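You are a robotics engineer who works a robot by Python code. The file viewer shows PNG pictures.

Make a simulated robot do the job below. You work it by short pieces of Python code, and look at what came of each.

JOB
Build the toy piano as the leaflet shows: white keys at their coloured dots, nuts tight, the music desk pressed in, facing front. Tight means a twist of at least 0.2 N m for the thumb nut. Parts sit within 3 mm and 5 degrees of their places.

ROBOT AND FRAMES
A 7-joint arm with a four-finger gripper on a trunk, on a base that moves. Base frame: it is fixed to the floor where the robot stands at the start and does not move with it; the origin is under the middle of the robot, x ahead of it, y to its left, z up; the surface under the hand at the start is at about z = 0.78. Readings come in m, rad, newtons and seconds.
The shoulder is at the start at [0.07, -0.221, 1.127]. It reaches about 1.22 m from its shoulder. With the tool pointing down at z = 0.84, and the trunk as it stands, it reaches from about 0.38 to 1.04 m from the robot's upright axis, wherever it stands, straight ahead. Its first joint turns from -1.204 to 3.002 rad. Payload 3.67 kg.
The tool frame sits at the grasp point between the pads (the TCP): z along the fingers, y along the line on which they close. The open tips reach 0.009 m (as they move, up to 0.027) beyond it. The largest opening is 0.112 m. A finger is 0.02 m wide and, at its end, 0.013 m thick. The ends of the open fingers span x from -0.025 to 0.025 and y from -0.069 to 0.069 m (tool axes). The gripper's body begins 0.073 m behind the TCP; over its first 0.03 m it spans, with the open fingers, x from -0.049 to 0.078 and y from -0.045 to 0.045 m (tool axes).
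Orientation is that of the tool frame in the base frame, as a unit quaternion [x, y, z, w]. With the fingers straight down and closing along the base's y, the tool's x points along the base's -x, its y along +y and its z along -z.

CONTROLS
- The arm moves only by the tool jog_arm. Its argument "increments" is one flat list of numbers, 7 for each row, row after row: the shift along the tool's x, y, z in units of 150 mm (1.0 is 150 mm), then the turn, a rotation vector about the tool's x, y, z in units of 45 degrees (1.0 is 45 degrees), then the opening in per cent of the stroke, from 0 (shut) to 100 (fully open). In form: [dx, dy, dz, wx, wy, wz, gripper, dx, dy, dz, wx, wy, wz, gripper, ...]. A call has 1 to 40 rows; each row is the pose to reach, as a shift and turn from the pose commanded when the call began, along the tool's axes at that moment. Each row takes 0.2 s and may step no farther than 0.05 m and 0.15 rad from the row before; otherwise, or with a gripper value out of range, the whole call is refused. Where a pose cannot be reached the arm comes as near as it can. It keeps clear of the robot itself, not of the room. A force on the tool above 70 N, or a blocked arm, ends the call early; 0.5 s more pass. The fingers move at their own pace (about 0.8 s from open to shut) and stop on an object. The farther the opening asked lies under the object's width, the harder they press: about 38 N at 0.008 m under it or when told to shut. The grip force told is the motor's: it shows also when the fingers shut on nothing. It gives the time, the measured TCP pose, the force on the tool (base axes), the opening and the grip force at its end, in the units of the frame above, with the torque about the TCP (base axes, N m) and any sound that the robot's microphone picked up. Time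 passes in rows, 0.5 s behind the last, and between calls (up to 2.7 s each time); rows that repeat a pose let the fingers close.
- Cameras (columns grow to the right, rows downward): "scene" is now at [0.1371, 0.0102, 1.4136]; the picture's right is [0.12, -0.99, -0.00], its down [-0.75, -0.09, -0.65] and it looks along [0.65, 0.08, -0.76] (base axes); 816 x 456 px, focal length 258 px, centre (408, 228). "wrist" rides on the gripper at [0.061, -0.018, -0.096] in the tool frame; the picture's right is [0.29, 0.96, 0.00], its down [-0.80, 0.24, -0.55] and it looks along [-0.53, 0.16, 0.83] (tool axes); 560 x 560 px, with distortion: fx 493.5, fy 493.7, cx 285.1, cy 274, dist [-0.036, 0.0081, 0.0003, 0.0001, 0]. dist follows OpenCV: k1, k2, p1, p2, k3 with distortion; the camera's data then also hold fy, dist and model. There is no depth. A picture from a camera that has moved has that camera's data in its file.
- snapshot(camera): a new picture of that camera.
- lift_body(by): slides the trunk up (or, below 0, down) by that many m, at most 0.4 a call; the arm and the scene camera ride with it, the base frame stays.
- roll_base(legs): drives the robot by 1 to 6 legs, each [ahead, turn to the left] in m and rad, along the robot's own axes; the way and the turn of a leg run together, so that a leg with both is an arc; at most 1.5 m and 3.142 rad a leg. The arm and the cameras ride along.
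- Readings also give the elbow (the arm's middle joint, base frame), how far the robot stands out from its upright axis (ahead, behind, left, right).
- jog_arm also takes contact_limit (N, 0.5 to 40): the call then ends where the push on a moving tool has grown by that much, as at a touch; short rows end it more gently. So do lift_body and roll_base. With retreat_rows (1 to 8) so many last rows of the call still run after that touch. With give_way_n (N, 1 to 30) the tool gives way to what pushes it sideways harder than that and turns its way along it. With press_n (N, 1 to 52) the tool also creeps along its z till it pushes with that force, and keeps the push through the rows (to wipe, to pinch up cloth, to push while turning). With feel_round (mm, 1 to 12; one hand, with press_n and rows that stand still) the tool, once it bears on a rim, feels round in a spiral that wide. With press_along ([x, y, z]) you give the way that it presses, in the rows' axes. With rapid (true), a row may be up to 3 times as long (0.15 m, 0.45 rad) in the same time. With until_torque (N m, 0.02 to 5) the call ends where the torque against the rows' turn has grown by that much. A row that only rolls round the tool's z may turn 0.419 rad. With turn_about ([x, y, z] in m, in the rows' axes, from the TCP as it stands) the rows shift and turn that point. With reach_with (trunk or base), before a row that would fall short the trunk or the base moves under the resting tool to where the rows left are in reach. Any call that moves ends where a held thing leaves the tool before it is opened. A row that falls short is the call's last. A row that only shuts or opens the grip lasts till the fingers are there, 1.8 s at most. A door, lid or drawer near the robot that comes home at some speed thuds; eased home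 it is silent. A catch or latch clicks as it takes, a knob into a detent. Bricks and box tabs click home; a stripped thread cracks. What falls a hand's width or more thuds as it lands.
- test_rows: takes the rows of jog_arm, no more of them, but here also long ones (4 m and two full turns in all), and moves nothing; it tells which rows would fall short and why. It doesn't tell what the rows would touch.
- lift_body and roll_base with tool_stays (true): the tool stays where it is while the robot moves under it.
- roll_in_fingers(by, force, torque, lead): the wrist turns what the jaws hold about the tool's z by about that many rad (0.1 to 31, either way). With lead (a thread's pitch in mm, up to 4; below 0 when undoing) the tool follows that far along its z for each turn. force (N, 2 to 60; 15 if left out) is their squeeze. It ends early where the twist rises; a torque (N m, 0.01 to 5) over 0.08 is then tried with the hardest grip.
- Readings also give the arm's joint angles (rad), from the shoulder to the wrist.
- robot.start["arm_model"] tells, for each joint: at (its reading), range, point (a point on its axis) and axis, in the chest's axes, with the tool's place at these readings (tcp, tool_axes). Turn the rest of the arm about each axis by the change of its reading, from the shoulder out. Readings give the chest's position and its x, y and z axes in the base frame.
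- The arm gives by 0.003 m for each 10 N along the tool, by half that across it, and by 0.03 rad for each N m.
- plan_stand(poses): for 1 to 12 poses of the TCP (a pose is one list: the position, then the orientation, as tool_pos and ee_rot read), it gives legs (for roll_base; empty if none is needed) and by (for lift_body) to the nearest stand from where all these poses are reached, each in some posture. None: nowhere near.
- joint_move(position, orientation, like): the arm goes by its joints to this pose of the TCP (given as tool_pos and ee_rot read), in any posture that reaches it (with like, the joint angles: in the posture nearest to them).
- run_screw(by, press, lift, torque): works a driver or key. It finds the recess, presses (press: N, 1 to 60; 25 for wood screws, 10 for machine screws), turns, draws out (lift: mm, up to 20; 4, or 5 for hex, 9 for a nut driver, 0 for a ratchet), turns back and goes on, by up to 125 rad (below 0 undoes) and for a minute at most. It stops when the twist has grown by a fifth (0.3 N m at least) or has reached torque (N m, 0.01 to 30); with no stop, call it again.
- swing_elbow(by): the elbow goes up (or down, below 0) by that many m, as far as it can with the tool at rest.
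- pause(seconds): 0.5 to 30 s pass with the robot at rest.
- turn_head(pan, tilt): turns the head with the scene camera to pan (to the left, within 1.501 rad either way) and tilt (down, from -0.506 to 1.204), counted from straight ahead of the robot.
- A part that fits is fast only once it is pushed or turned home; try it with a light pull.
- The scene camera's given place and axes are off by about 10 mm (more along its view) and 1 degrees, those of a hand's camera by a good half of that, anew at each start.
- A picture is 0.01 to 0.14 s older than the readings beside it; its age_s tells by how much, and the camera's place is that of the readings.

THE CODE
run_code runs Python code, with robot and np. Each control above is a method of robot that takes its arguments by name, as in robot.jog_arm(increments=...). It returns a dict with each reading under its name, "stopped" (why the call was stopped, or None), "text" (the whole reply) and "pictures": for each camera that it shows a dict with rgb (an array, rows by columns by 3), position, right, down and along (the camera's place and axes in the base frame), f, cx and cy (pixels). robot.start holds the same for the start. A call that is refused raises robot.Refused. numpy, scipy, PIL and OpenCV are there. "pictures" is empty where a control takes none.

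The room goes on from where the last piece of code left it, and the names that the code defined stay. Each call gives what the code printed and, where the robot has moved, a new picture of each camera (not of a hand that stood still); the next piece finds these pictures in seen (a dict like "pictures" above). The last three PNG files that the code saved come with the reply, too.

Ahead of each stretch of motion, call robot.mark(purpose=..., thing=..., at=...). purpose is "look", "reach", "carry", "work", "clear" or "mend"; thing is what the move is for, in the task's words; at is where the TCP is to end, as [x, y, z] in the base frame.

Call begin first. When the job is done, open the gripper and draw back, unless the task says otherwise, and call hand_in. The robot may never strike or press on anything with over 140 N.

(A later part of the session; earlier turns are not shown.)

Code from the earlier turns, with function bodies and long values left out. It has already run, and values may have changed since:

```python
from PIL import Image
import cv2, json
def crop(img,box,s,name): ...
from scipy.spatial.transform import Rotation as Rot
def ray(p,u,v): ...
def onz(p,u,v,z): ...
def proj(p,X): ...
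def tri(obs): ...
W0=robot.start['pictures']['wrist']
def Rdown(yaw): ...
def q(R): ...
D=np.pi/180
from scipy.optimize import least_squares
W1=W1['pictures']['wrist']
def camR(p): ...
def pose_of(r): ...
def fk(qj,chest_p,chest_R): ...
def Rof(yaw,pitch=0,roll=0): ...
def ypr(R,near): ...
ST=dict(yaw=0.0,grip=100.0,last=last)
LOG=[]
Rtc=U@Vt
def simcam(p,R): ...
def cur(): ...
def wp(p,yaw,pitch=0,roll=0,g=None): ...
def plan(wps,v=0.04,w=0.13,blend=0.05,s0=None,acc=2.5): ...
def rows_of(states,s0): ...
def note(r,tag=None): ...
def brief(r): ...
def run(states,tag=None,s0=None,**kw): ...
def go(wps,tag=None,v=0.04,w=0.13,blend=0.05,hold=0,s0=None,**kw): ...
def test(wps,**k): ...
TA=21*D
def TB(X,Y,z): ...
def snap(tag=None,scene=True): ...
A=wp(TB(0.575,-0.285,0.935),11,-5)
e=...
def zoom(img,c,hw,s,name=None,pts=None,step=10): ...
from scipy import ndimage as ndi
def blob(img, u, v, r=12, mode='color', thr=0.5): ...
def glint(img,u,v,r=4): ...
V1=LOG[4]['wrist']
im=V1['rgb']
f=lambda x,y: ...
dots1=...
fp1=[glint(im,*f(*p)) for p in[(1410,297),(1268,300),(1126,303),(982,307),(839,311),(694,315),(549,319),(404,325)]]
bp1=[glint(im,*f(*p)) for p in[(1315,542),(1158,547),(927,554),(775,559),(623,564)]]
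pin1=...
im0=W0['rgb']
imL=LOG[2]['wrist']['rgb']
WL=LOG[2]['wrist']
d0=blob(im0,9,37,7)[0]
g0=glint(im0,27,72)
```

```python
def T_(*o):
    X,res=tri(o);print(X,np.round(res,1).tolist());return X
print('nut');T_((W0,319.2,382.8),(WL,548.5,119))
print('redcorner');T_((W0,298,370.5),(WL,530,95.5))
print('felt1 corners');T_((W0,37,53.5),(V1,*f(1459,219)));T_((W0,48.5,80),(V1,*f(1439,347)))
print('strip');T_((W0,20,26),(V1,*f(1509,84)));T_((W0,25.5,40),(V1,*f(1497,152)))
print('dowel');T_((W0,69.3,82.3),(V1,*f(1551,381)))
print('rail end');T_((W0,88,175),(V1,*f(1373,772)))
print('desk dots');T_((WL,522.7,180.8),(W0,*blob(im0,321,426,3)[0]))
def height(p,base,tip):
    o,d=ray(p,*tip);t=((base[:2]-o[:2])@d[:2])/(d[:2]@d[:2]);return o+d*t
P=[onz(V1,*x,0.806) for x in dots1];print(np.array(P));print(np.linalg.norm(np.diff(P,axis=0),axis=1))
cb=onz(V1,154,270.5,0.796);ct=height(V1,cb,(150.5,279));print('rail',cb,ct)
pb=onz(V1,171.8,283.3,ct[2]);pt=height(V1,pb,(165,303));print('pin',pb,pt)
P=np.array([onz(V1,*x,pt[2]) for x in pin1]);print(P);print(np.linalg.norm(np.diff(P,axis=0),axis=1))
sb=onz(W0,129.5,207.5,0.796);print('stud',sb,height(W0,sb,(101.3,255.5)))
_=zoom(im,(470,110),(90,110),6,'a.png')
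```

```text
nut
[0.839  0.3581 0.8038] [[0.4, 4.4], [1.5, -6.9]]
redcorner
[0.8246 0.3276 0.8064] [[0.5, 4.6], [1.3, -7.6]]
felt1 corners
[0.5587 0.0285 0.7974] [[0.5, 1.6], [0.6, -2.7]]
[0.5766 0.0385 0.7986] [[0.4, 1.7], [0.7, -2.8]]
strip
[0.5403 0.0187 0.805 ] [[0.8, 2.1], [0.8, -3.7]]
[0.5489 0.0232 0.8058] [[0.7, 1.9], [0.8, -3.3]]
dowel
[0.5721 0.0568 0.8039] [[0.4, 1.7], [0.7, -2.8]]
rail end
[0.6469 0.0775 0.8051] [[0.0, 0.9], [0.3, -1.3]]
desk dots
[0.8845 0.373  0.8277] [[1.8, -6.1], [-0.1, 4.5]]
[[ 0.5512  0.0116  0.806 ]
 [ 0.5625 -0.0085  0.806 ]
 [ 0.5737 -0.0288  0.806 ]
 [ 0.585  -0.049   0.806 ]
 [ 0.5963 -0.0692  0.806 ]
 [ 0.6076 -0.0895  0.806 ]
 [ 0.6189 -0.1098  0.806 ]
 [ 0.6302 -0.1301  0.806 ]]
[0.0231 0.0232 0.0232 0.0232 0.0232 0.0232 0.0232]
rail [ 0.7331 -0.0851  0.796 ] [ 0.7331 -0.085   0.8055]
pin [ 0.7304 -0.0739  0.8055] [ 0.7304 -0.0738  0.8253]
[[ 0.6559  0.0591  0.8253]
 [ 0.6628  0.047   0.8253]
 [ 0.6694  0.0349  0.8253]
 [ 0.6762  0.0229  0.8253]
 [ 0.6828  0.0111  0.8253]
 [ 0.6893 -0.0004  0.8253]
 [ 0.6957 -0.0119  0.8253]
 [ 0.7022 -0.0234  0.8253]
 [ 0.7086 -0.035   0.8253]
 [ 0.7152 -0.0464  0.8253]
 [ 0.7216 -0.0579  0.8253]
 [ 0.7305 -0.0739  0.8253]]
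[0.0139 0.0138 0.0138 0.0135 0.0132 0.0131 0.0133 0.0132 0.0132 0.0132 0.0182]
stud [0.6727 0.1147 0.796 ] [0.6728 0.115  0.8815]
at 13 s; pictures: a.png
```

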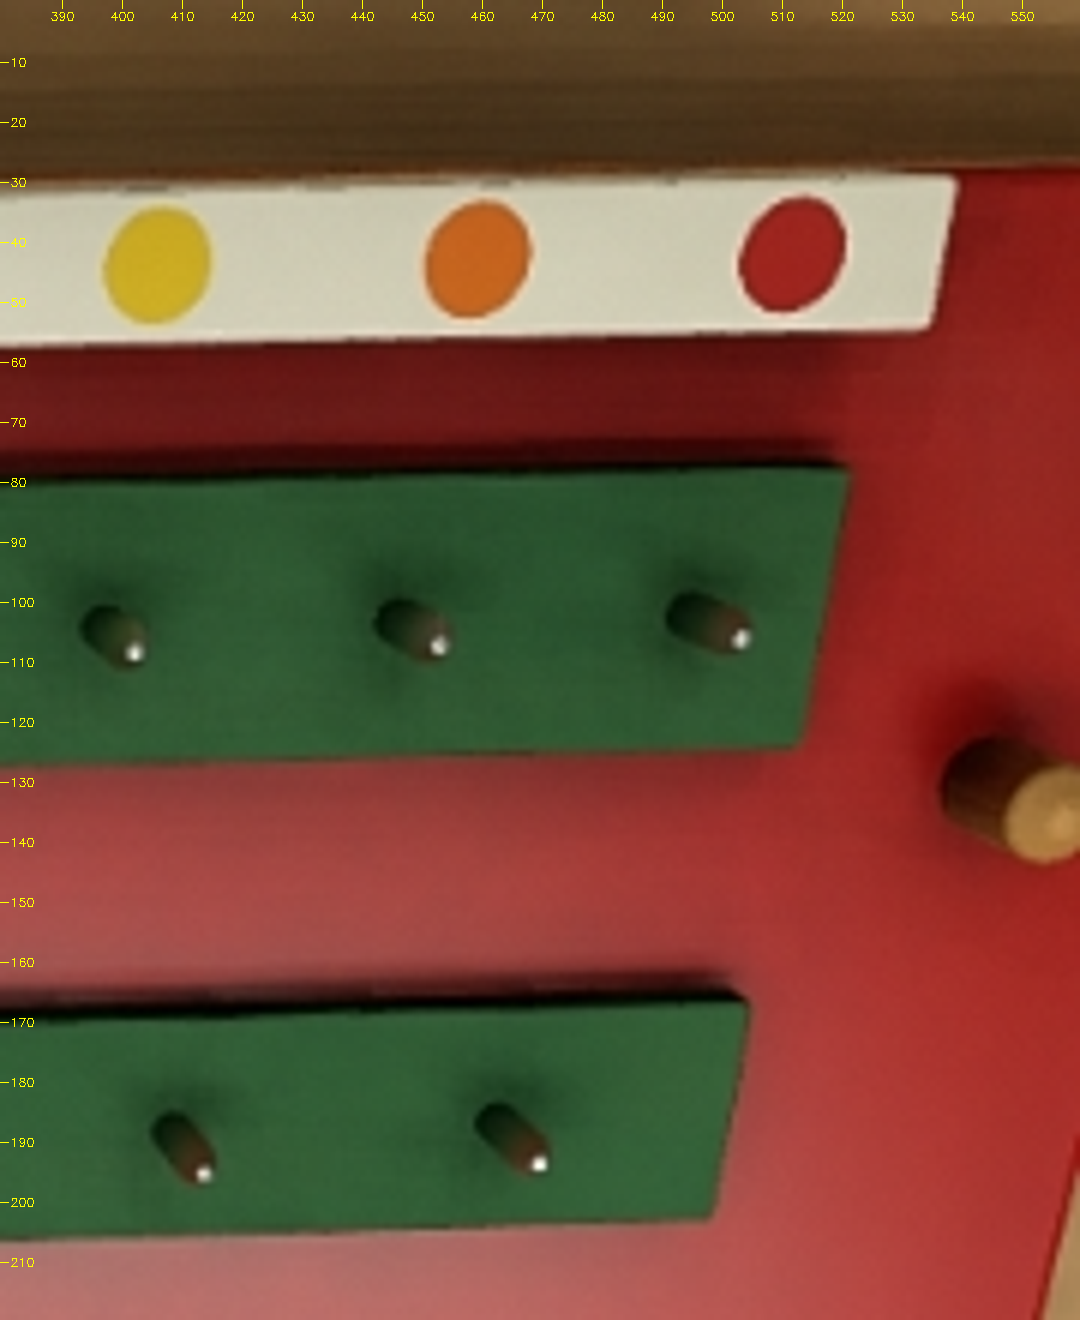

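```python
def toT(P): return Rot.from_euler('z',-TA).apply(P)
h=onz(W0,297.7,294.2,0.802);hd=onz(W0,306.3,352.7,0.802);tl=onz(W0,289,180,0.802);print(h,toT(h),toT(hd),toT(tl))
dk=onz(W0,301,343,0.802)-h; yawk=np.arctan2(dk[1],dk[0])/D;print(yawk,np.linalg.norm(dk))
CH=[]  # chain of commanded states for later checks
gp=h+0.036*np.array([np.cos(21*D),np.sin(21*D),0])
A=wp([gp[0]-0.02,gp[1]-0.008,0.93],21,0,g=30)
M=wp((cur()[:3]+A[:3])/2+[0,0,0.03],16,-2,g=60)
t=test([M,A])
robot.mark(purpose="reach",thing="red white key",at=[gp[0],gp[1],0.82])
r=go([M,A],blend=0.15,hold=1);e=snap('red_hi')
_=zoom(e['wrist']['rgb'],(280,280),280,2.5,'a.png',step=50)
```

```text
[0.7189 0.2936 0.802 ] [0.7763 0.0165 0.802 ] [0.8576 0.021  0.802 ] [0.651  0.0166 0.802 ]
20.534334058756976 0.0664421639805384
12 every row is in reach
[4] t=16.6 pos=[0.7314 0.3    0.9285] ypr=[21.09 -0.27 -0.18] F=[0.3, 0.2, -0.4] M=[-0.01, 0.03, 0.06] w=0.0339 gf=0.0 q=[2.0, 0.572, 1.051, 1.808, 1.876, 1.239, -1.902] elb=[0.7129, -0.1544, 1.3003] chz=1.1266 stop=None
   > joints allow a turn about the tool's z of: [5.585, -1.047]
snap 5 red_hi
at 17 s; pictures: scene, wrist, a.png
```

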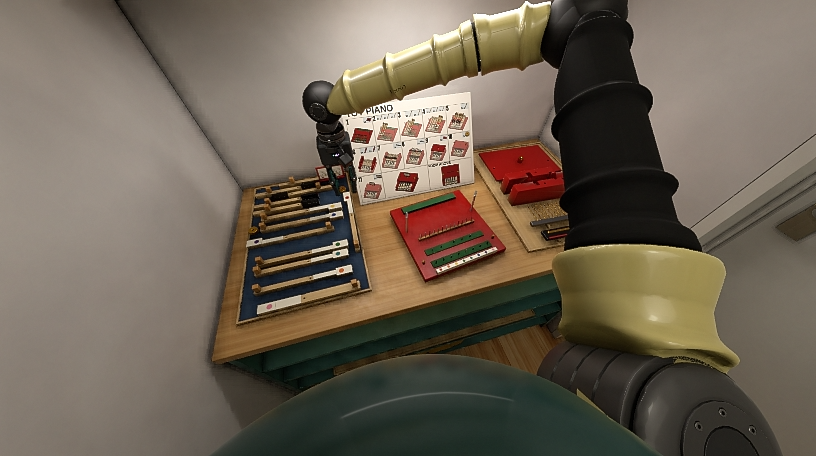

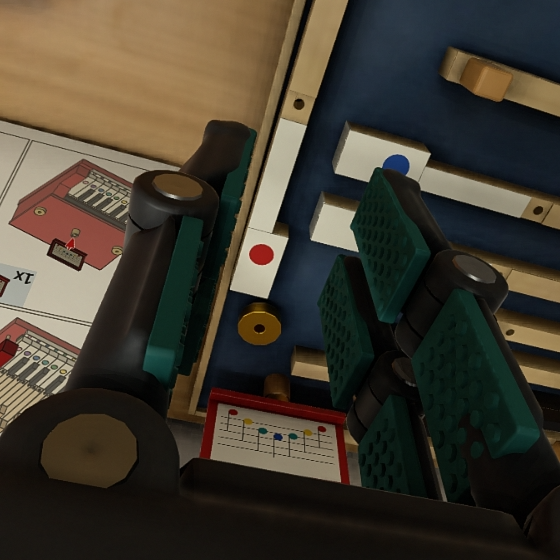

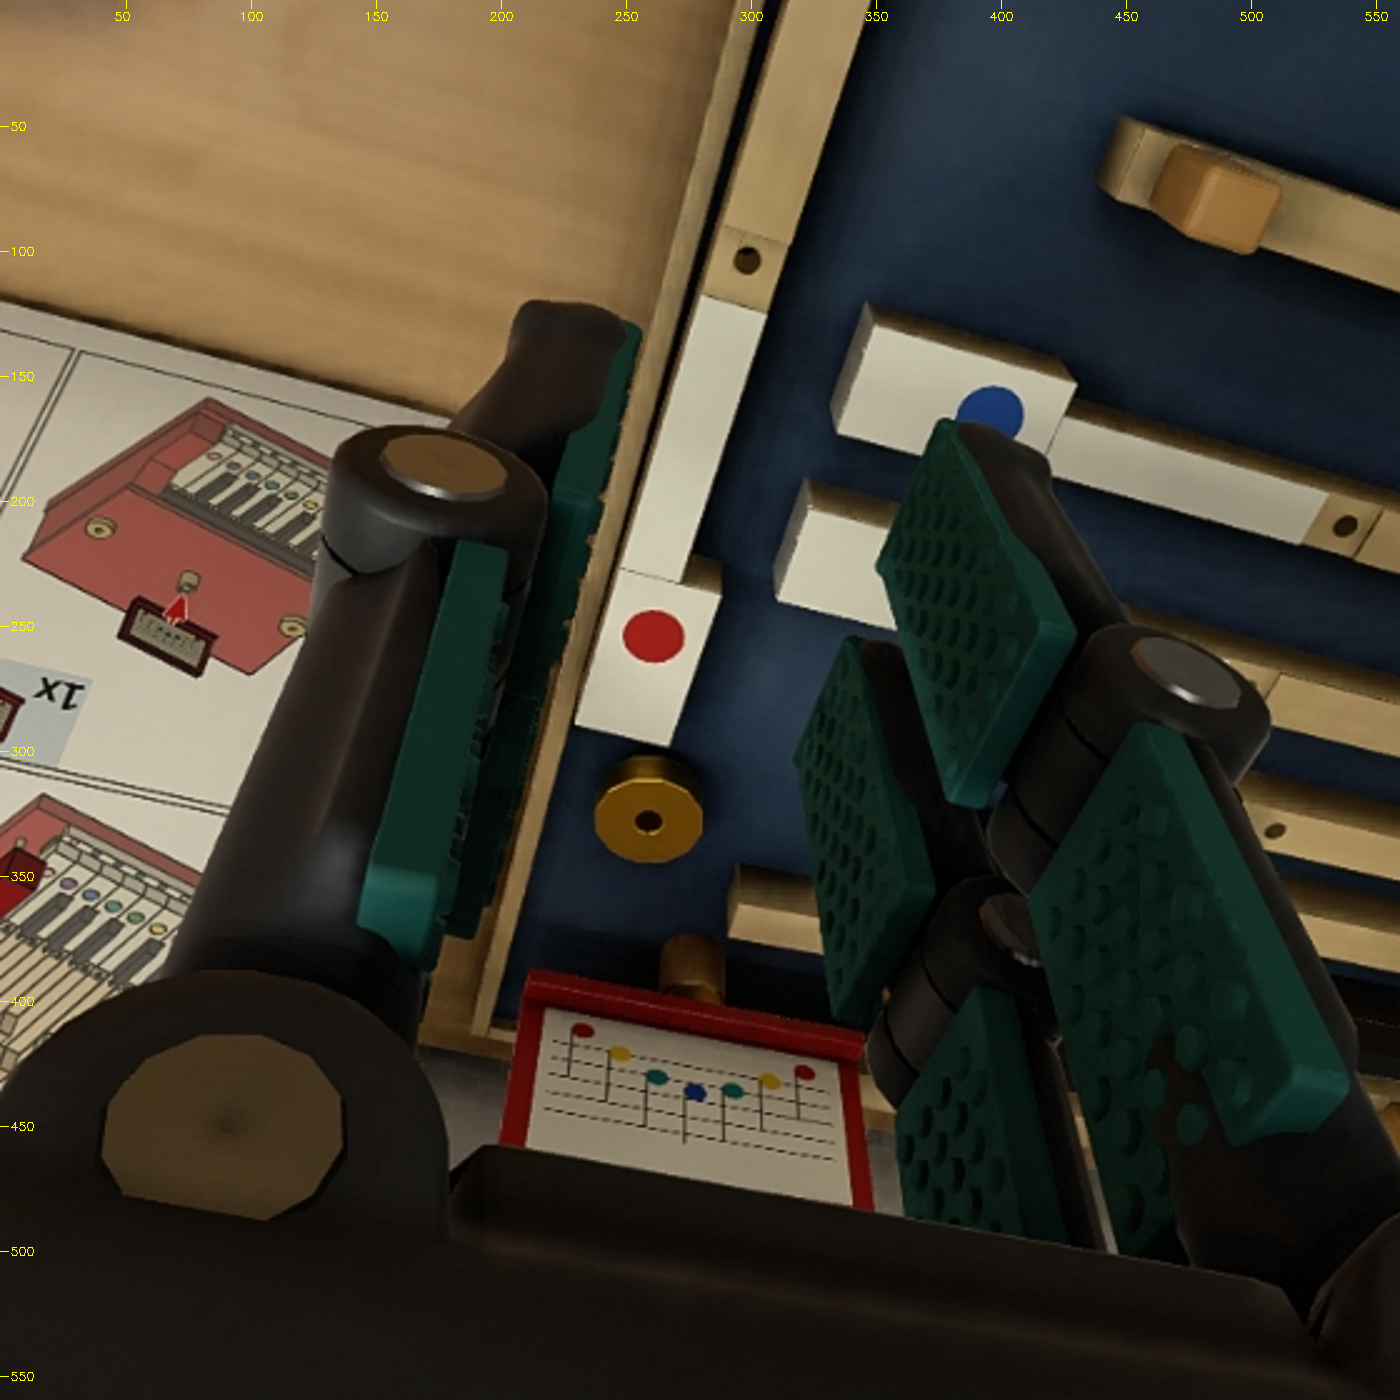

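```python
V5=LOG[5]['wrist'];im5=V5['rgb']
g=lambda x,y:(x/2.5-0.3,y/2.5-0.3)
OBS={} # name -> {view: uv}
def ob(n,v,uv): OBS.setdefault(n,{})[v]=np.array(uv,float)
ob('t_redhole',5,blob(im5,*g(747,260),9)[0]);ob('t_redhole',0,blob(im0,297.7,294.2,4)[0])
ob('t_reddot',5,blob(im5,*g(653,636),14)[0]);ob('t_reddot',0,blob(im0,306.3,352.7,7)[0])
ob('t_bluehole',5,blob(im5,*g(1345,525),8)[0]);ob('t_bluehole',0,blob(im0,427,297.5,4)[0])
ob('t_nut',5,blob(im5,*g(648,821),9)[0]);ob('t_nut',0,blob(im0,319.2,382.8,5)[0]);ob('t_nut',2,blob(imL,548.5,119,8)[0])
ob('t_redc',5,g(575,724));ob('t_redc',0,(298,370.5));ob('t_redc',2,(530,95.5))
ob('t_d1',5,blob(im5,*g(582,1030),6)[0]);ob('t_d1',2,blob(imL,522.7,180.8,5)[0])
ob('t_d2',5,blob(im5,*g(620,1054),6)[0]);ob('t_d2',2,blob(imL,534.7,186.5,5)[0])
ob('t_d3',5,blob(im5,*g(657,1077),6)[0]);ob('t_d3',2,blob(imL,546.5,192.5,5)[0])
ob('dot0',0,d0);ob('dot0',4,dots1[0]);ob('fp0',0,g0);ob('fp0',4,fp1[0])
ob('f1a',0,(37,53.5));ob('f1a',4,(521.3,77.3));ob('f1b',0,(48.5,80));ob('f1b',4,(513.3,124.3))
ob('sa',0,(20,26));ob('sa',4,(539.5,29));ob('sb',0,(25.5,40));ob('sb',4,(535,54.5))
# SIFT on the leaflet
def sift_pairs(a,b,up=2):
    S=cv2.SIFT_create(contrastThreshold=0.02)
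    out=[]
    for i in(a,b):
        G=cv2.resize(cv2.cvtColor(LOG[i]['wrist']['rgb'],cv2.COLOR_RGB2GRAY),None,fx=up,fy=up,interpolation=cv2.INTER_CUBIC)
        k,d=S.detectAndCompute(G,None);out.append((np.array([x.pt for x in k])/up-(0.5-0.5/up)-0.25/up,d))
    m=cv2.BFMatcher().knnMatch(out[0][1],out[1][1],k=2)
    P=np.array([np.r_[out[0][0][x.queryIdx],out[1][0][x.trainIdx]] for x,y in m if x.distance<0.75*y.distance])
    P=P[np.linalg.norm(P[:,:2]-P[:,2:],axis=1)>6]
    keep=[]
    for x in P:
        X,res=tri([(LOG[a]['wrist'],*x[:2]),(LOG[b]['wrist'],*x[2:])])
        if np.abs(res).max()<14 and 0.77<X[2]<1.1: keep.append(x)
    P=np.array(keep)
    if len(P)<6: return []
    H,inl=cv2.findHomography(P[:,:2],P[:,2:],cv2.RANSAC,1.2)
    return P[inl[:,0]>0]
for a,b in((0,2),(2,3),(2,5),(0,5)):
    P=sift_pairs(a,b);print(a,b,len(P))
    if len(P)>=8:
        for i,x in enumerate(P[::max(1,len(P)//25)]): ob(f's{a}{b}_{i}',a,x[:2]);ob(f's{a}{b}_{i}',b,x[2:])
Ttc=np.array([0.0615,-0.0173,-0.096])
def toolmeas(e):
    p,R=pose_of(e['r']);Rc=camR(e['wrist'])@Rtc0.T;pc=e['wrist']['position']-Rc@Ttc0
    Rm=Rot.from_matrix([R,Rc]).mean().as_matrix();return (p+pc)/2,Rm
Ttc0=Ttc.copy();Rtc0=Rtc.copy()
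def mkcam(p,R,Tt,Rt):
    Rc=R@Rt;d={k:v for k,v in W1.items() if k!='rgb'};d.update(position=np.array(p)+R@Tt,right=Rc[:,0],down=Rc[:,1],along=Rc[:,2]);return d
def BA(OBS,sp=0.0008,sr=0.1*D,verbose=True):
    names=[n for n in OBS if len(OBS[n])>1];views=sorted({v for n in names for v in OBS[n]})
    M={v:toolmeas(LOG[v]) for v in views}
    X0=np.array([tri([(LOG[v]['wrist'],*uv) for v,uv in OBS[n].items()])[0] for n in names])
    idx={v:[i for i,n in enumerate(names) if v in OBS[n]] for v in views};uv={v:np.array([OBS[names[i]][v] for i in idx[v]]) for v in views}
    def unpack(x):
        Tt=Ttc0+x[:3];Rt=Rot.from_rotvec(x[3:6]).as_matrix()@Rtc0;C={}
        for j,v in enumerate(views):
            d=x[6+6*j:12+6*j];C[v]=mkcam(M[v][0]+d[:3],Rot.from_rotvec(d[3:]).as_matrix()@M[v][1],Tt,Rt)
        return Tt,Rt,C,x[6+6*len(views):].reshape(-1,3)
    def res(x):
        Tt,Rt,C,X=unpack(x);o=[x[:3]/0.004,x[3:6]/(0.6*D)]
        for j,v in enumerate(views):
            d=x[6+6*j:12+6*j];o+=[d[:3]/sp,d[3:]/sr,((proj(C[v],X[idx[v]])-uv[v])/0.4).ravel()]
        return np.concatenate(o)
    s=least_squares(res,np.r_[np.zeros(6+6*len(views)),X0.ravel()],loss='soft_l1',f_scale=2,x_scale='jac')
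    Tt,Rt,C,X=unpack(s.x);cov=np.linalg.inv(s.jac.T@s.jac);sd=np.sqrt(np.diag(cov))
    if verbose:
        print('T',Tt,'sd',sd[:3],'rot',s.x[3:6]/D,'sd',sd[3:6]/D)
        for j,v in enumerate(views): print(v,s.x[6+6*j:9+6*j]*1000,s.x[9+6*j:12+6*j]/D,'rms',np.sqrt(((proj(C[v],X[idx[v]])-uv[v])**2).mean()).round(2))
    return Tt,Rt,C,dict(zip(names,X))
Tt,Rt,C,X=BA(OBS)
for n in X:
    if n[0]!='s' or len(n)<3: print(n,X[n])
tc=mkcam(np.zeros(3),np.eye(3),Tt,Rt)
def ony(p,u,v,y):
    o,d=ray(p,u,v);return o+d*(y-o[1])/d[1]
for uv in((377.7,167.7),(350.5,226.5),(339,255),(317.3,303.7)): print(ony(tc,*uv,0.017))
```

```text
0 2 62
2 3 237
2 5 72
0 5 22
T [ 0.0664 -0.0202 -0.105 ] sd [0.0017 0.0039 0.0021] rot [-0.1359  0.0779 -0.6076] sd [0.1595 0.2266 0.1534]
0 [-0.2449  0.1169  0.3326] [ 0.004  -0.0209  0.0269] rms 0.14
2 [-0.3268  0.0419 -0.1785] [-0.0281  0.0635  0.0104] rms 0.09
3 [-0.0084 -0.0006 -0.0271] [-0.0061 -0.0072  0.0131] rms 0.06
4 [ 0.3226  0.2512 -0.1289] [ 0.0051 -0.0133 -0.0106] rms 0.12
5 [ 0.2577 -0.4198  0.0073] [ 0.0175 -0.0139 -0.037 ] rms 0.07
t_redhole [0.7193 0.298  0.8026]
t_reddot [0.7938 0.3325 0.804 ]
t_bluehole [0.6833 0.4301 0.8024]
t_nut [0.8376 0.3637 0.8015]
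t_redc [0.8233 0.3324 0.8043]
t_d1 [0.8873 0.3812 0.8238]
t_d2 [0.8847 0.3911 0.8275]
t_d3 [0.8795 0.3988 0.8345]
dot0 [0.5467 0.0094 0.8133]
fp0 [0.57   0.0226 0.8159]
f1a [0.5549 0.0274 0.8046]
f1b [0.5735 0.0378 0.8056]
sa [0.5365 0.0173 0.8125]
sb [0.5454 0.022  0.8134]
[0.0279 0.017  0.0162]
[0.009  0.017  0.0178]
[-0.0004  0.017   0.0171]
[-0.0194  0.017   0.0177]
at 17 s; pictures: none, as the robot has not moved
```

```python
i3=LOG[3]['wrist']['rgb']
def bright(img,gm=0.6): return (255*(img/255.)**gm).astype(np.uint8)
a=zoom(bright(im),(60,200),(50,120),6);b=zoom(bright(im),(480,300),(60,120),6)
Image.fromarray(np.hstack([a,b])).save('a.png')
a=zoom(bright(im5),(235,200),(45,110),6);b=zoom(bright(im5),(360,250),(60,110),6)
Image.fromarray(np.hstack([a,b])).save('b.png')
```

```text
at 17 s; pictures: a.png, b.png
```

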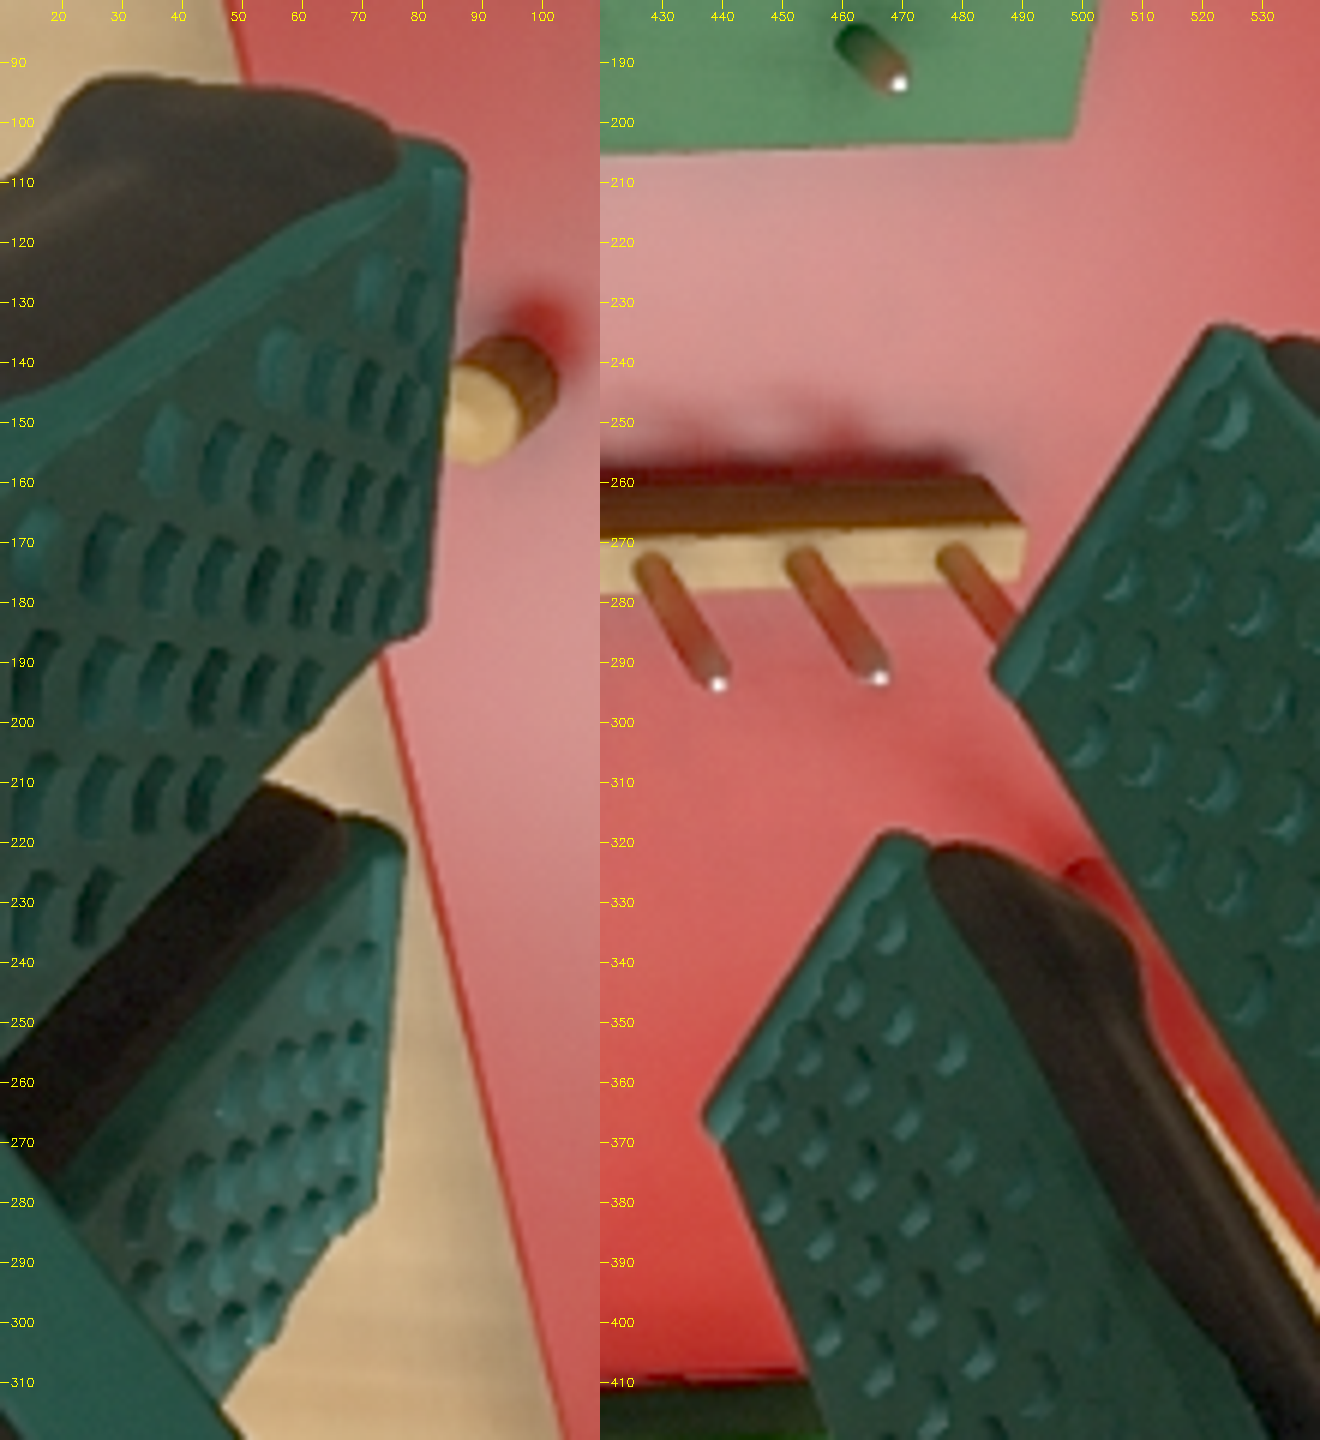

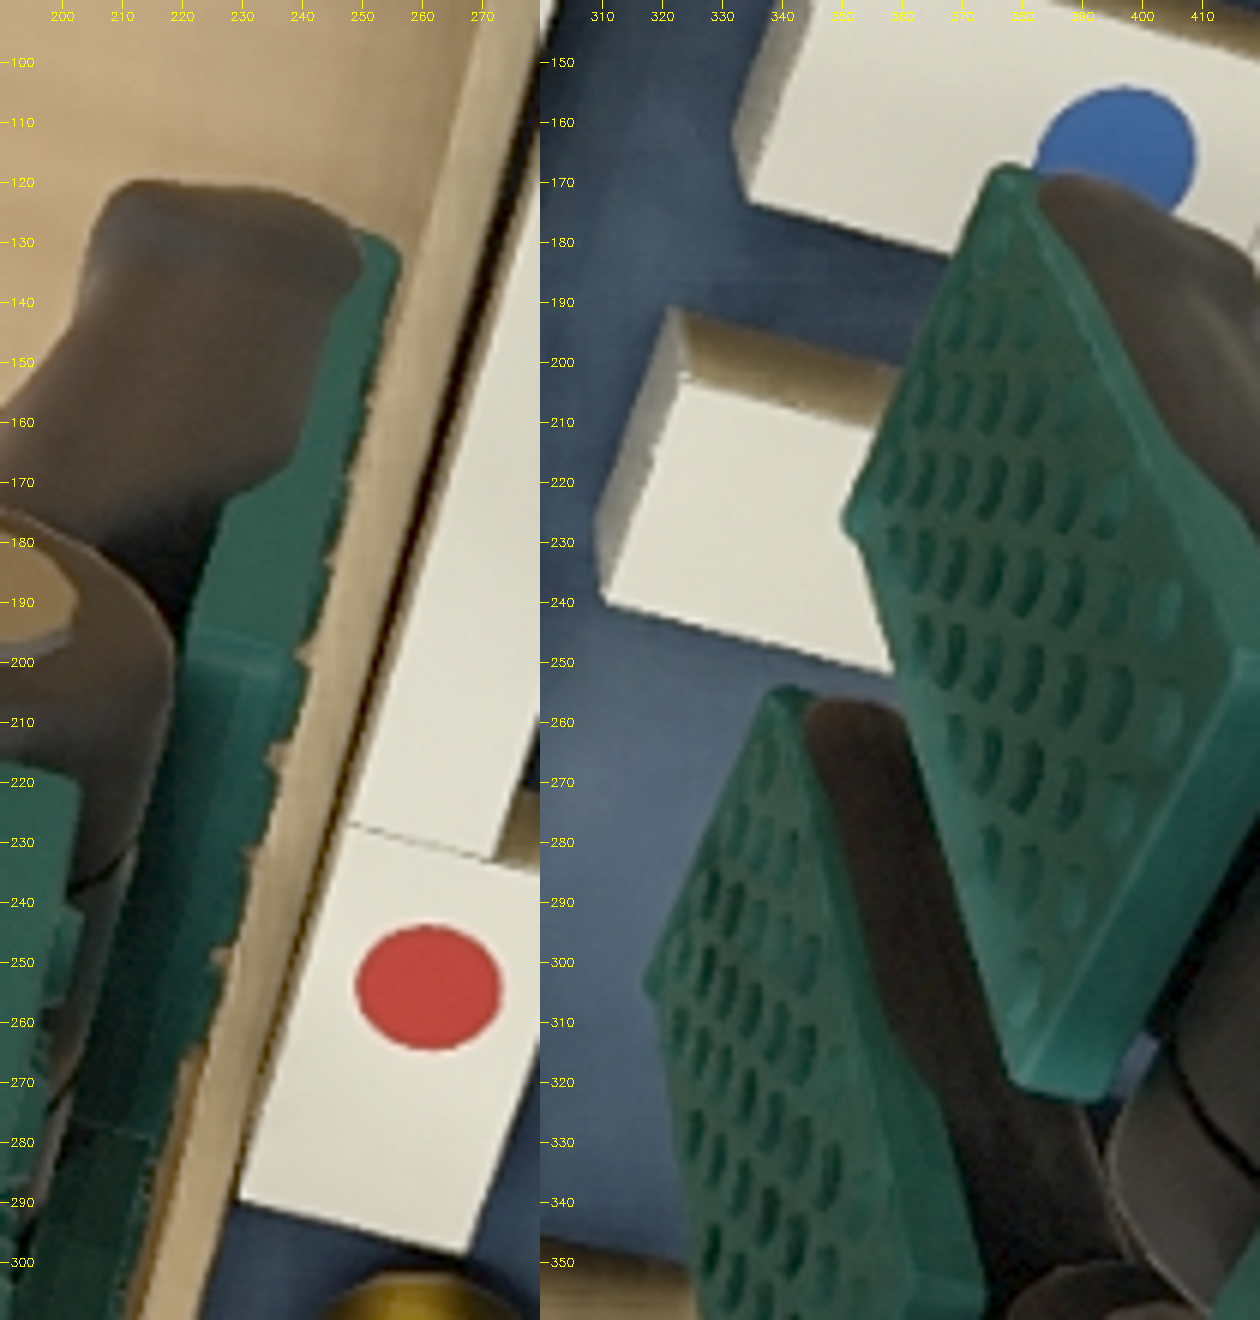

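```python
FO=np.array([(87.7,106.5),(80.7,184),(77.5,220),(72.3,280),(521.5,234),(484.5,291.5),(467,318.5),(436.5,365.5)])
FC=np.array([(375.5,167.5),(349.7,226),(338,255),(316.8,303.5),(256.7,132)])
def fres(Tt,Rt,a,b,z2,dy):
    tc=mkcam(np.zeros(3),np.eye(3),Tt,Rt);xs=[a,b,-b,-a]
    P=np.array([[x,s*(0.056+dy),0.009] for s in(-1,1) for x in xs]);Q=np.array([[x,0.01695+dy,z2] for x in xs]+[[a,-0.01695-dy,z2]])
    return np.r_[(proj(tc,P)-FO).ravel(),(proj(tc,Q)-FC).ravel()]
def f_(x): return np.r_[fres(Ttc0+x[:3],Rot.from_rotvec(x[3:6]).as_matrix()@Rtc0,*x[6:10])/0.7,x[3:6]/(0.7*D)]
s=least_squares(f_,np.r_[np.zeros(6),0.0245,0.005,0.026,0],x_scale='jac');sd=np.sqrt(np.diag(np.linalg.inv(s.jac.T@s.jac)))
print(Ttc0+s.x[:3],s.x[3:6]/D,s.x[6:],'sd',sd[:3],sd[3:6]/D,sd[6:]);print(s.fun.round(1))
```

```text
[ 0.0662 -0.0227 -0.1046] [-0.3227  0.2942 -0.5722] [0.0248 0.0052 0.0266 0.0002] sd [0.0007 0.0008 0.0006] [0.2667 0.3407 0.14  ] [0.0001 0.0001 0.0004 0.0002]
[-0.1  0.4 -0.1 -0.1  0.  -0.1  0.2 -0.   0.2 -0.3 -0.   0.  -0.3  0.6  0.1 -0.3 -0.4 -0.2  0.3  1.  -0.3  0.   0.4 -0.3  0.2 -0.5 -0.5  0.4 -0.8]
at 17 s; pictures: none, as the robot has not moved
```

```python
def BA(OBS,sp=0.0007,sr=0.08*D,verbose=True):
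    names=[n for n in OBS if len(OBS[n])>1];views=sorted({v for n in names for v in OBS[n]})
    M={v:toolmeas(LOG[v]) for v in views}
    X0=np.array([tri([(LOG[v]['wrist'],*uv) for v,uv in OBS[n].items()])[0] for n in names])
    idx={v:[i for i,n in enumerate(names) if v in OBS[n]] for v in views};uv={v:np.array([OBS[names[i]][v] for i in idx[v]]) for v in views}
    def unpack(x):
        Tt=Ttc0+x[:3];Rt=Rot.from_rotvec(x[3:6]).as_matrix()@Rtc0;C={}
        for j,v in enumerate(views):
            d=x[10+6*j:16+6*j];C[v]=mkcam(M[v][0]+d[:3],Rot.from_rotvec(d[3:]).as_matrix()@M[v][1],Tt,Rt)
        return Tt,Rt,C,x[10+6*len(views):].reshape(-1,3)
    def res(x):
        Tt,Rt,C,X=unpack(x);o=[x[:3]/0.01,x[3:6]/(0.7*D),fres(Tt,Rt,*x[6:10])/0.7]
        for j,v in enumerate(views):
            d=x[10+6*j:16+6*j];o+=[d[:3]/sp,d[3:]/sr,((proj(C[v],X[idx[v]])-uv[v])/0.4).ravel()]
        return np.concatenate(o)
    s=least_squares(res,np.r_[0.005,-0.005,-0.009,0,0,0,0.0248,0.0052,0.0266,0.0002,np.zeros(6*len(views)),X0.ravel()],loss='soft_l1',f_scale=2,x_scale='jac')
    Tt,Rt,C,X=unpack(s.x);cov=np.linalg.inv(s.jac.T@s.jac);sd=np.sqrt(np.diag(cov))
    if verbose:
        print('T',Tt,'sd',sd[:3],'rot',s.x[3:6]/D,'sd',sd[3:6]/D,s.x[6:10])
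        for j,v in enumerate(views): print(v,s.x[10+6*j:13+6*j]*1000,s.x[13+6*j:16+6*j]/D,'rms',np.sqrt(((proj(C[v],X[idx[v]])-uv[v])**2).mean()).round(2))
    return Tt,Rt,C,dict(zip(names,X))
Tt,Rt,C,X=BA(OBS);Ttc,Rtc=Tt,Rt
for n in X:
    if n[0]!='s' or len(n)<3: print(n,X[n])
def cam(i):
    p,R=toolmeas(LOG[i]);c=mkcam(p,R,Ttc,Rtc);c['rgb']=LOG[i]['wrist']['rgb'];return c
def rect(c,center,yaw,size,res=0.00025,name=None,img=None,marks=None,grid=10):
    # top view on the plane z=center[2]; picture up = heading yaw, ticks in mm (a: up, b: left)
    ea=np.array([np.cos(yaw),np.sin(yaw),0]);eb=np.array([-np.sin(yaw),np.cos(yaw),0])
    H,W=int(size[0]/res),int(size[1]/res)
    aa=(H/2-np.arange(H))*res;bb=(W/2-np.arange(W))*res
    P=np.array(center)+aa[:,None,None]*ea+bb[None,:,None]*eb
    uv=proj(c,P.reshape(-1,3)).reshape(H,W,2).astype(np.float32)
    out=cv2.remap(c['rgb'] if img is None else img,uv[...,0],uv[...,1],cv2.INTER_CUBIC)
    if grid:
        for k in range(-500,501,grid):
            y=int(round(H/2-k/1000/res));x=int(round(W/2-k/1000/res))
            if 0<=y<H: cv2.line(out,(0,y),(8,y),(255,255,0),1);cv2.putText(out,str(k),(10,y+4),0,0.35,(255,255,0),1)
            if 0<=x<W: cv2.line(out,(x,0),(x,8),(255,255,0),1);cv2.putText(out,str(k),(x-10,20),0,0.35,(255,255,0),1)
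    if marks is not None:
        for m in marks:
            d=np.array(m)-center;cv2.drawMarker(out,(int(round(W/2-d@eb/res)),int(round(H/2-d@ea/res))),(0,255,255),cv2.MARKER_CROSS,11,1)
    if name: Image.fromarray(out).save(name)
    return out
for v in C: C[v]['rgb']=LOG[v]['wrist']['rgb']
P=[onz(C[4],*x,X['dot0'][2]) for x in dots1];print(np.linalg.norm(np.diff(P,axis=0),axis=1))
a=rect(C[5],X['t_redhole'],21*D,(0.3,0.12));b=rect(C[0],X['t_redhole'],21*D,(0.3,0.12));Image.fromarray(np.hstack([a,b])).save('a.png')
```

```text
T [ 0.0667 -0.0225 -0.1045] sd [0.0004 0.0003 0.0004] rot [-0.2356  0.0656 -0.5566] sd [0.1129 0.1583 0.0717] [0.0249 0.0052 0.0265 0.0003]
0 [-0.0138  0.1966  0.4038] [ 0.0007 -0.037   0.035 ] rms 0.14
2 [-0.3233 -0.1667 -0.1852] [-0.0304  0.047  -0.0057] rms 0.09
3 [-0.0971 -0.0224 -0.2378] [-0.0109  0.0006  0.0121] rms 0.06
4 [ 0.2301  0.2031 -0.1296] [ 0.003  -0.0084 -0.0066] rms 0.13
5 [ 0.2006 -0.21    0.1601] [ 0.0132 -0.0136 -0.019 ] rms 0.07
t_redhole [0.7199 0.2963 0.802 ]
t_reddot [0.7944 0.3308 0.8035]
t_bluehole [0.6838 0.4286 0.802 ]
t_nut [0.8381 0.3619 0.8013]
t_redc [0.8238 0.3306 0.804 ]
t_d1 [0.8876 0.3792 0.8237]
t_d2 [0.885  0.389  0.8275]
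t_d3 [0.8798 0.3967 0.8345]
dot0 [0.5467 0.0077 0.8124]
fp0 [0.57   0.0208 0.815 ]
f1a [0.555  0.0256 0.8037]
f1b [0.5736 0.036  0.8048]
sa [0.5365 0.0155 0.8116]
sb [0.5455 0.0203 0.8125]
[0.0234 0.0235 0.0235 0.0235 0.0235 0.0234 0.0235]
at 17 s; pictures: a.png
```

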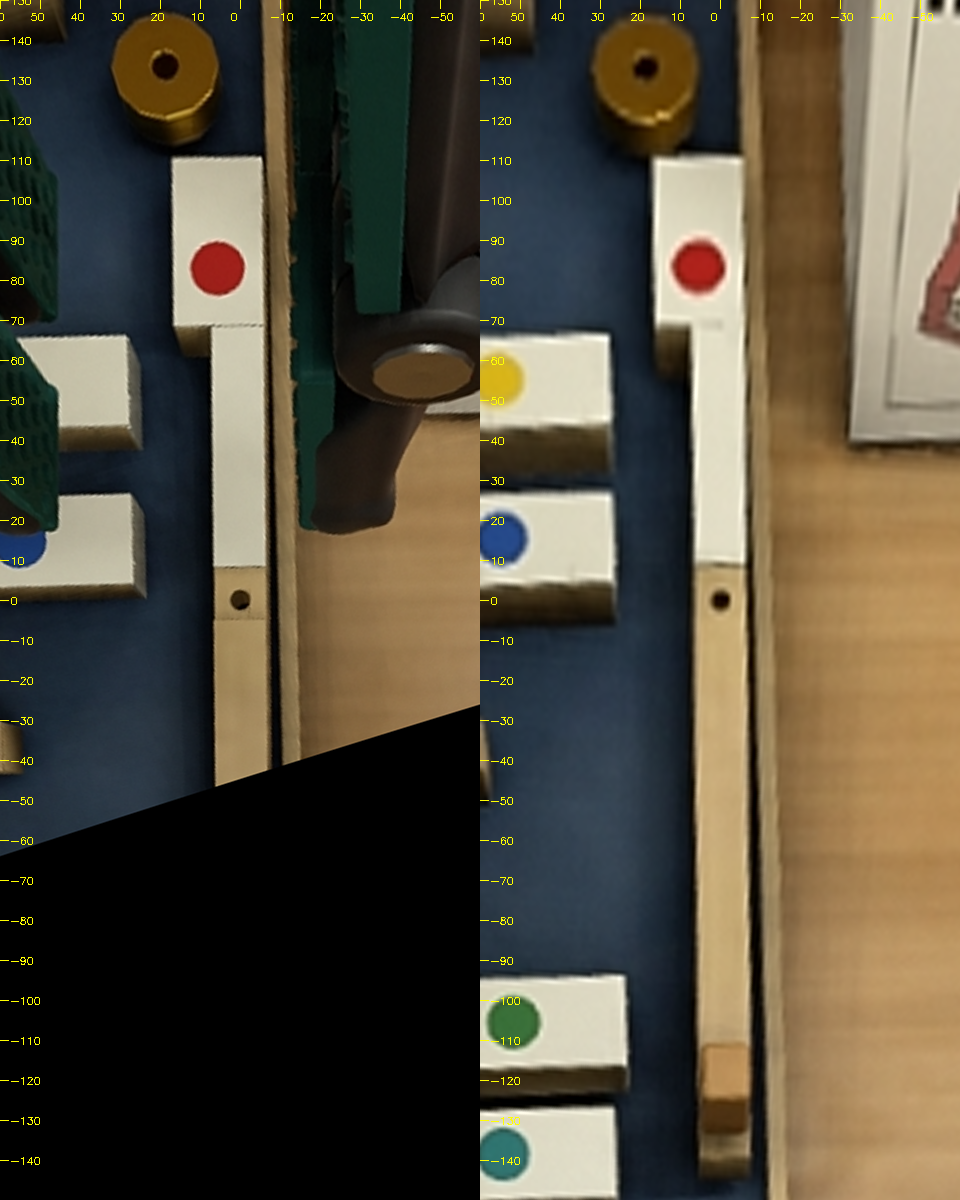

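```python
def meas():
    p,R=pose_of(ST['last']);return np.r_[p,ypr(R,ST['yaw']),ST['grip']]
def cur(): return ST['cmd'].copy()
def rebase(p,R): ST['cmd']=np.r_[p,ypr(R,ST['yaw']),ST['grip']]
def tool_of(c):
    R=camR(c)@Rtc.T;return c['position']-R@Ttc,R
def brief(r):
    c=meas();d=c-cur()
    print(f"t={r['time_s']} pos={c[:3]} ypr={np.round(c[3:6]/D,2)} meas-cmd={np.round(d[:3]*1000,1)}{np.round(d[3:6]/D,2)} F={r['force']} M={r['moment']} w={r['gripper_width']} gf={r['gripper_force']} q={r['joint angles']} elb={r['elbow']} chz={r['chest position'][2]} stop={r['stopped']}")
    known=('time_s','tool_pos','ee_rot','force:','moment','gripper_width','gripper_force','joint angles','elbow','trunk travel','robot x','stands out','chest','head pan','joints allow')
    for l in r['text'].split('\n'):
        if not l.startswith(known): print('   >',l)
def run(states,tag=None,s0=None,**kw):
    s0=cur() if s0 is None else s0
    states=np.array(states)
    for i in range(0,len(states),40):
        ch=states[i:i+40]
        r=robot.jog_arm(increments=rows_of(ch,s0),**kw)
        if not r['stopped']: ST['yaw']=ch[-1][3]
        ST['grip']=ch[-1][6];note(r,tag);s0=ch[-1]
        if r['stopped']: break
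    ST['cmd']=s0.copy();brief(r)
    if r['stopped'] or 'press_n' in kw or 'give_way_n' in kw: ST['cmd']=meas()
    return r
def G(w): return w/0.1121*100
def hv(yaw): return np.array([np.cos(yaw*D),np.sin(yaw*D),0])
TIP=0.0268
rebase(*tool_of(C[5]))
yk=21.4;gp=X['t_redhole']+0.036*hv(yk);gp[2]=0.8035-0.005+TIP
r=go([wp(gp+[0,0,0.05],yk,g=G(0.022)),wp(gp+[0,0,0.016],yk,g=G(0.020))],v=0.03,hold=1);e=snap('red_pre')
c=cam(6);tc=mkcam(np.zeros(3),np.eye(3),Ttc,Rtc)
hh=blob(c['rgb'],*proj(c,X['t_redhole'])[0],12)[0];print(hh,proj(c,X['t_redhole']),onz(c,*hh,0.802),tri([(c,*hh),(C[5],*OBS['t_redhole'][5])]))
print(tool_of(c)[0],cur())
_=zoom(c['rgb'],(280,200),(200,200),3,'a.png',step=50)
```

```text
t=18.5 pos=[0.7549 0.3097 0.8396] ypr=[21.09  0.32 -0.18] meas-cmd=[ 1.5  0.2 -1.7][-0.31  0.32 -0.18] F=[-0.5, -0.2, 0.9] M=[-0.02, -0.02, -0.01] w=0.0201 gf=0.1 q=[1.89, 0.538, 1.002, 1.742, 1.789, 1.141, -1.911] elb=[0.7303, -0.1291, 1.2521] chz=1.1266 stop=None
snap 6 red_pre
[331.1407  96.4818] [[328.6712  95.176 ]] [0.7197 0.2971 0.802 ] (array([0.718 , 0.2944, 0.8132]), [array([-0.0107, -0.762 ]), array([0.015 , 0.4489])])
[0.7542 0.3099 0.8403] [ 0.7534  0.3095  0.8413  0.3735  0.      0.     17.8412]
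at 19 s; pictures: scene, wrist, a.png
```

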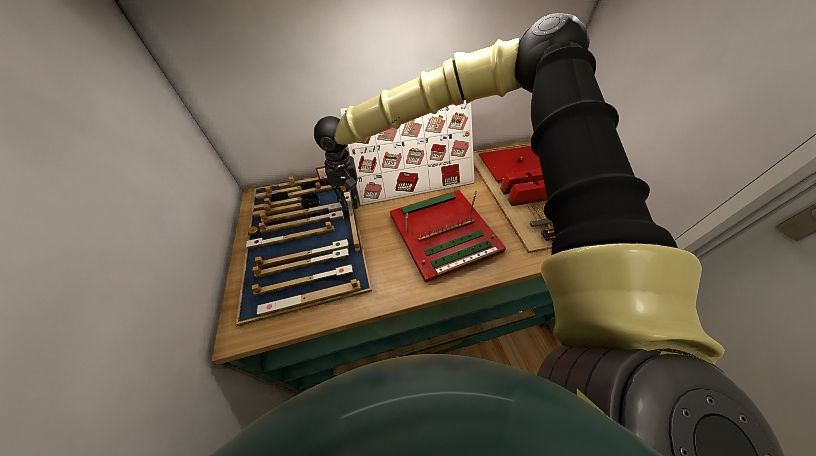

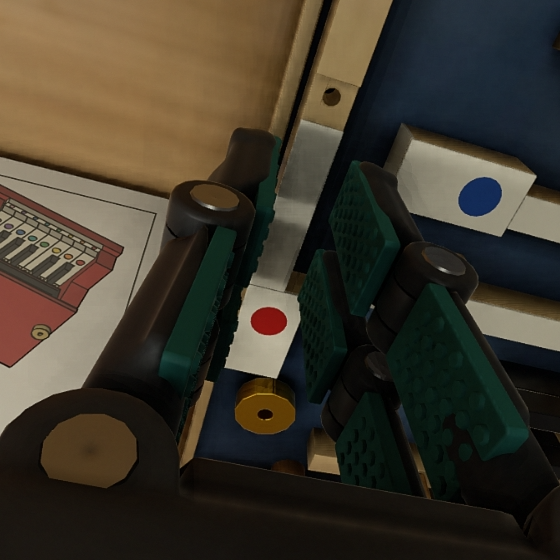

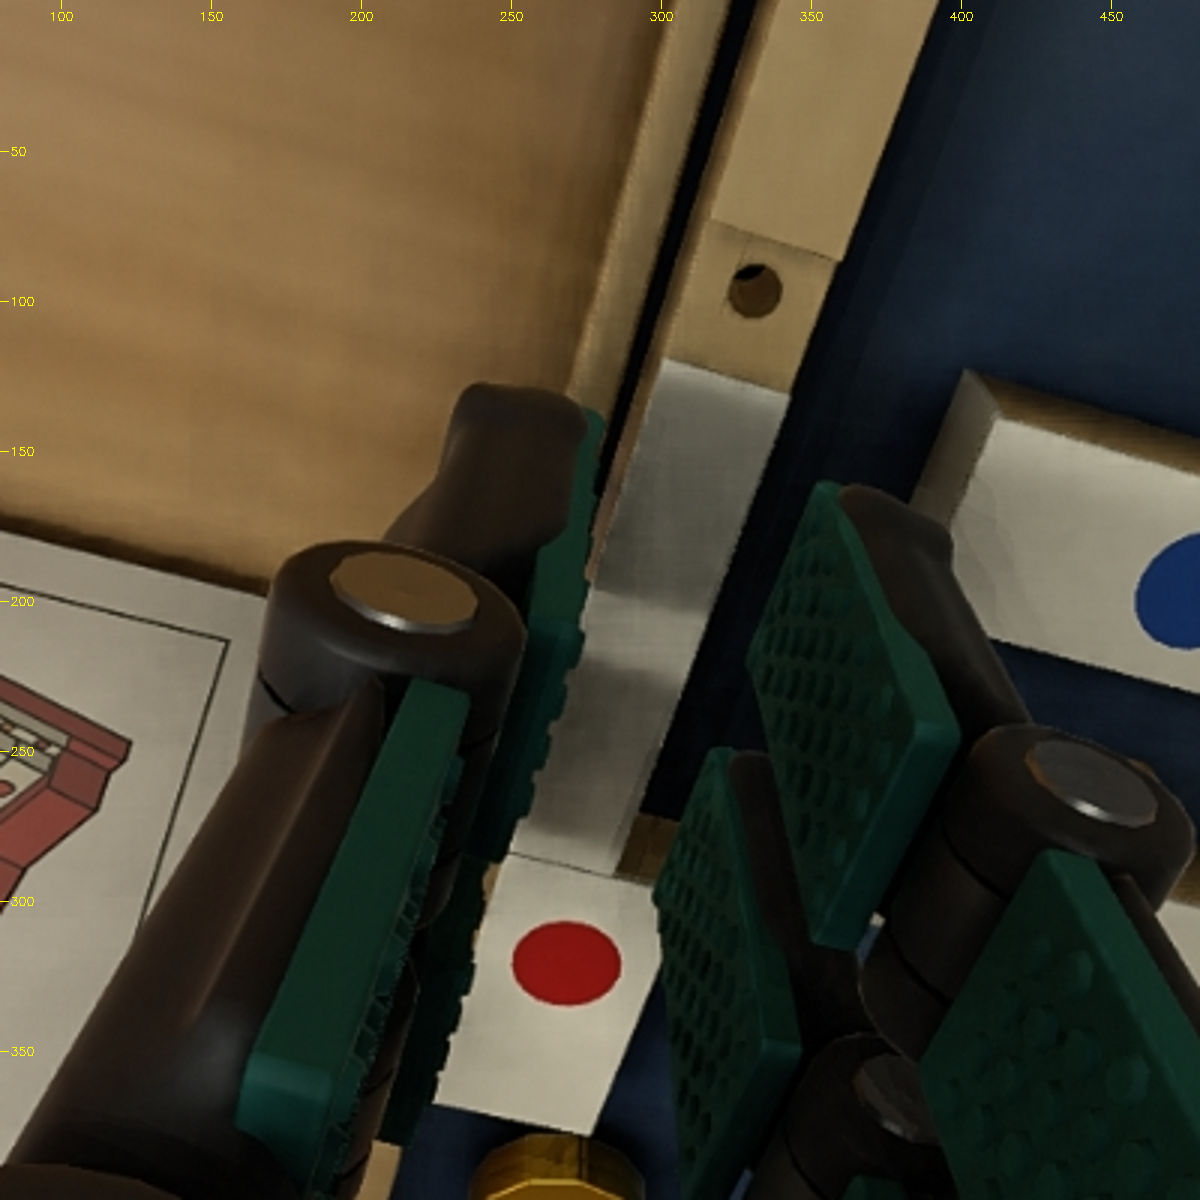

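```python
def pnp(i,pts,uvs,sp=0.0008,sr=0.1*D,spx=0.4,verbose=True):
    p0,R0=toolmeas(LOG[i]);pts=np.array(pts);uvs=np.array(uvs)
    mk=lambda x:mkcam(p0+x[:3],Rot.from_rotvec(x[3:]).as_matrix()@R0,Ttc,Rtc)
    s=least_squares(lambda x:np.r_[x[:3]/sp,x[3:]/sr,((proj(mk(x),pts)-uvs)/spx).ravel()],np.zeros(6),x_scale='jac',loss='soft_l1',f_scale=2)
    c=mk(s.x);c['rgb']=LOG[i]['wrist']['rgb']
    if verbose: print('pnp',i,'d',np.round(s.x[:3]*1000,2),np.round(s.x[3:]/D,2),'res',np.round(proj(c,pts)-uvs,1).tolist())
    return c
im6=c['rgb']
ob('t_redhole',6,hh);ob('t_reddot',6,blob(im6,268,321,22)[0]);ob('t_nut',6,blob(im6,265,414,11)[0])
Tt,Rt,C,X=BA(OBS)
for v in C: C[v]['rgb']=LOG[v]['wrist']['rgb']
print(X['t_redhole'],X['t_reddot'],X['t_nut'])
p,R=tool_of(C[6]);print(p,ypr(R,0)/D,cur()[:3],R.T@(X['t_redhole']-p),R.T@(X['t_reddot']-p))
_=rect(C[6],X['t_redhole']+[0,0,0.0015]+0.035*hv(21.4),21.4*D,(0.17,0.07),res=0.000125,name='a.png',grid=5)
```

```text
T [ 0.0667 -0.0226 -0.1045] sd [0.0004 0.0003 0.0004] rot [-0.2775  0.0738 -0.57  ] sd [0.1032 0.1383 0.0684] [0.0249 0.0052 0.0265 0.0003]
0 [-0.0868  0.2195  0.4723] [-0.0003 -0.0366  0.0405] rms 0.14
2 [-0.4117 -0.0908 -0.1449] [-0.0192  0.0431 -0.0095] rms 0.09
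3 [-0.0233  0.0446 -0.312 ] [-0.0098  0.0007  0.0122] rms 0.06
4 [ 0.2725  0.2311 -0.1383] [ 0.0035 -0.0096 -0.0079] rms 0.13
5 [0.1274 0.0262 0.2458] [ 0.0179 -0.0121 -0.0101] rms 0.07
6 [ 0.1108 -0.4461 -0.1036] [-0.0066  0.0034 -0.0108] rms 0.04
[0.7198 0.2966 0.802 ] [0.7944 0.3312 0.8033] [0.8378 0.3621 0.8016]
[0.7543 0.3095 0.8402] [21.2126  0.2357 -0.117 ] [0.7534 0.3095 0.8413] [0.037  0.0006 0.0381] [-0.0451  0.0059  0.037 ]
at 19 s; pictures: a.png
```

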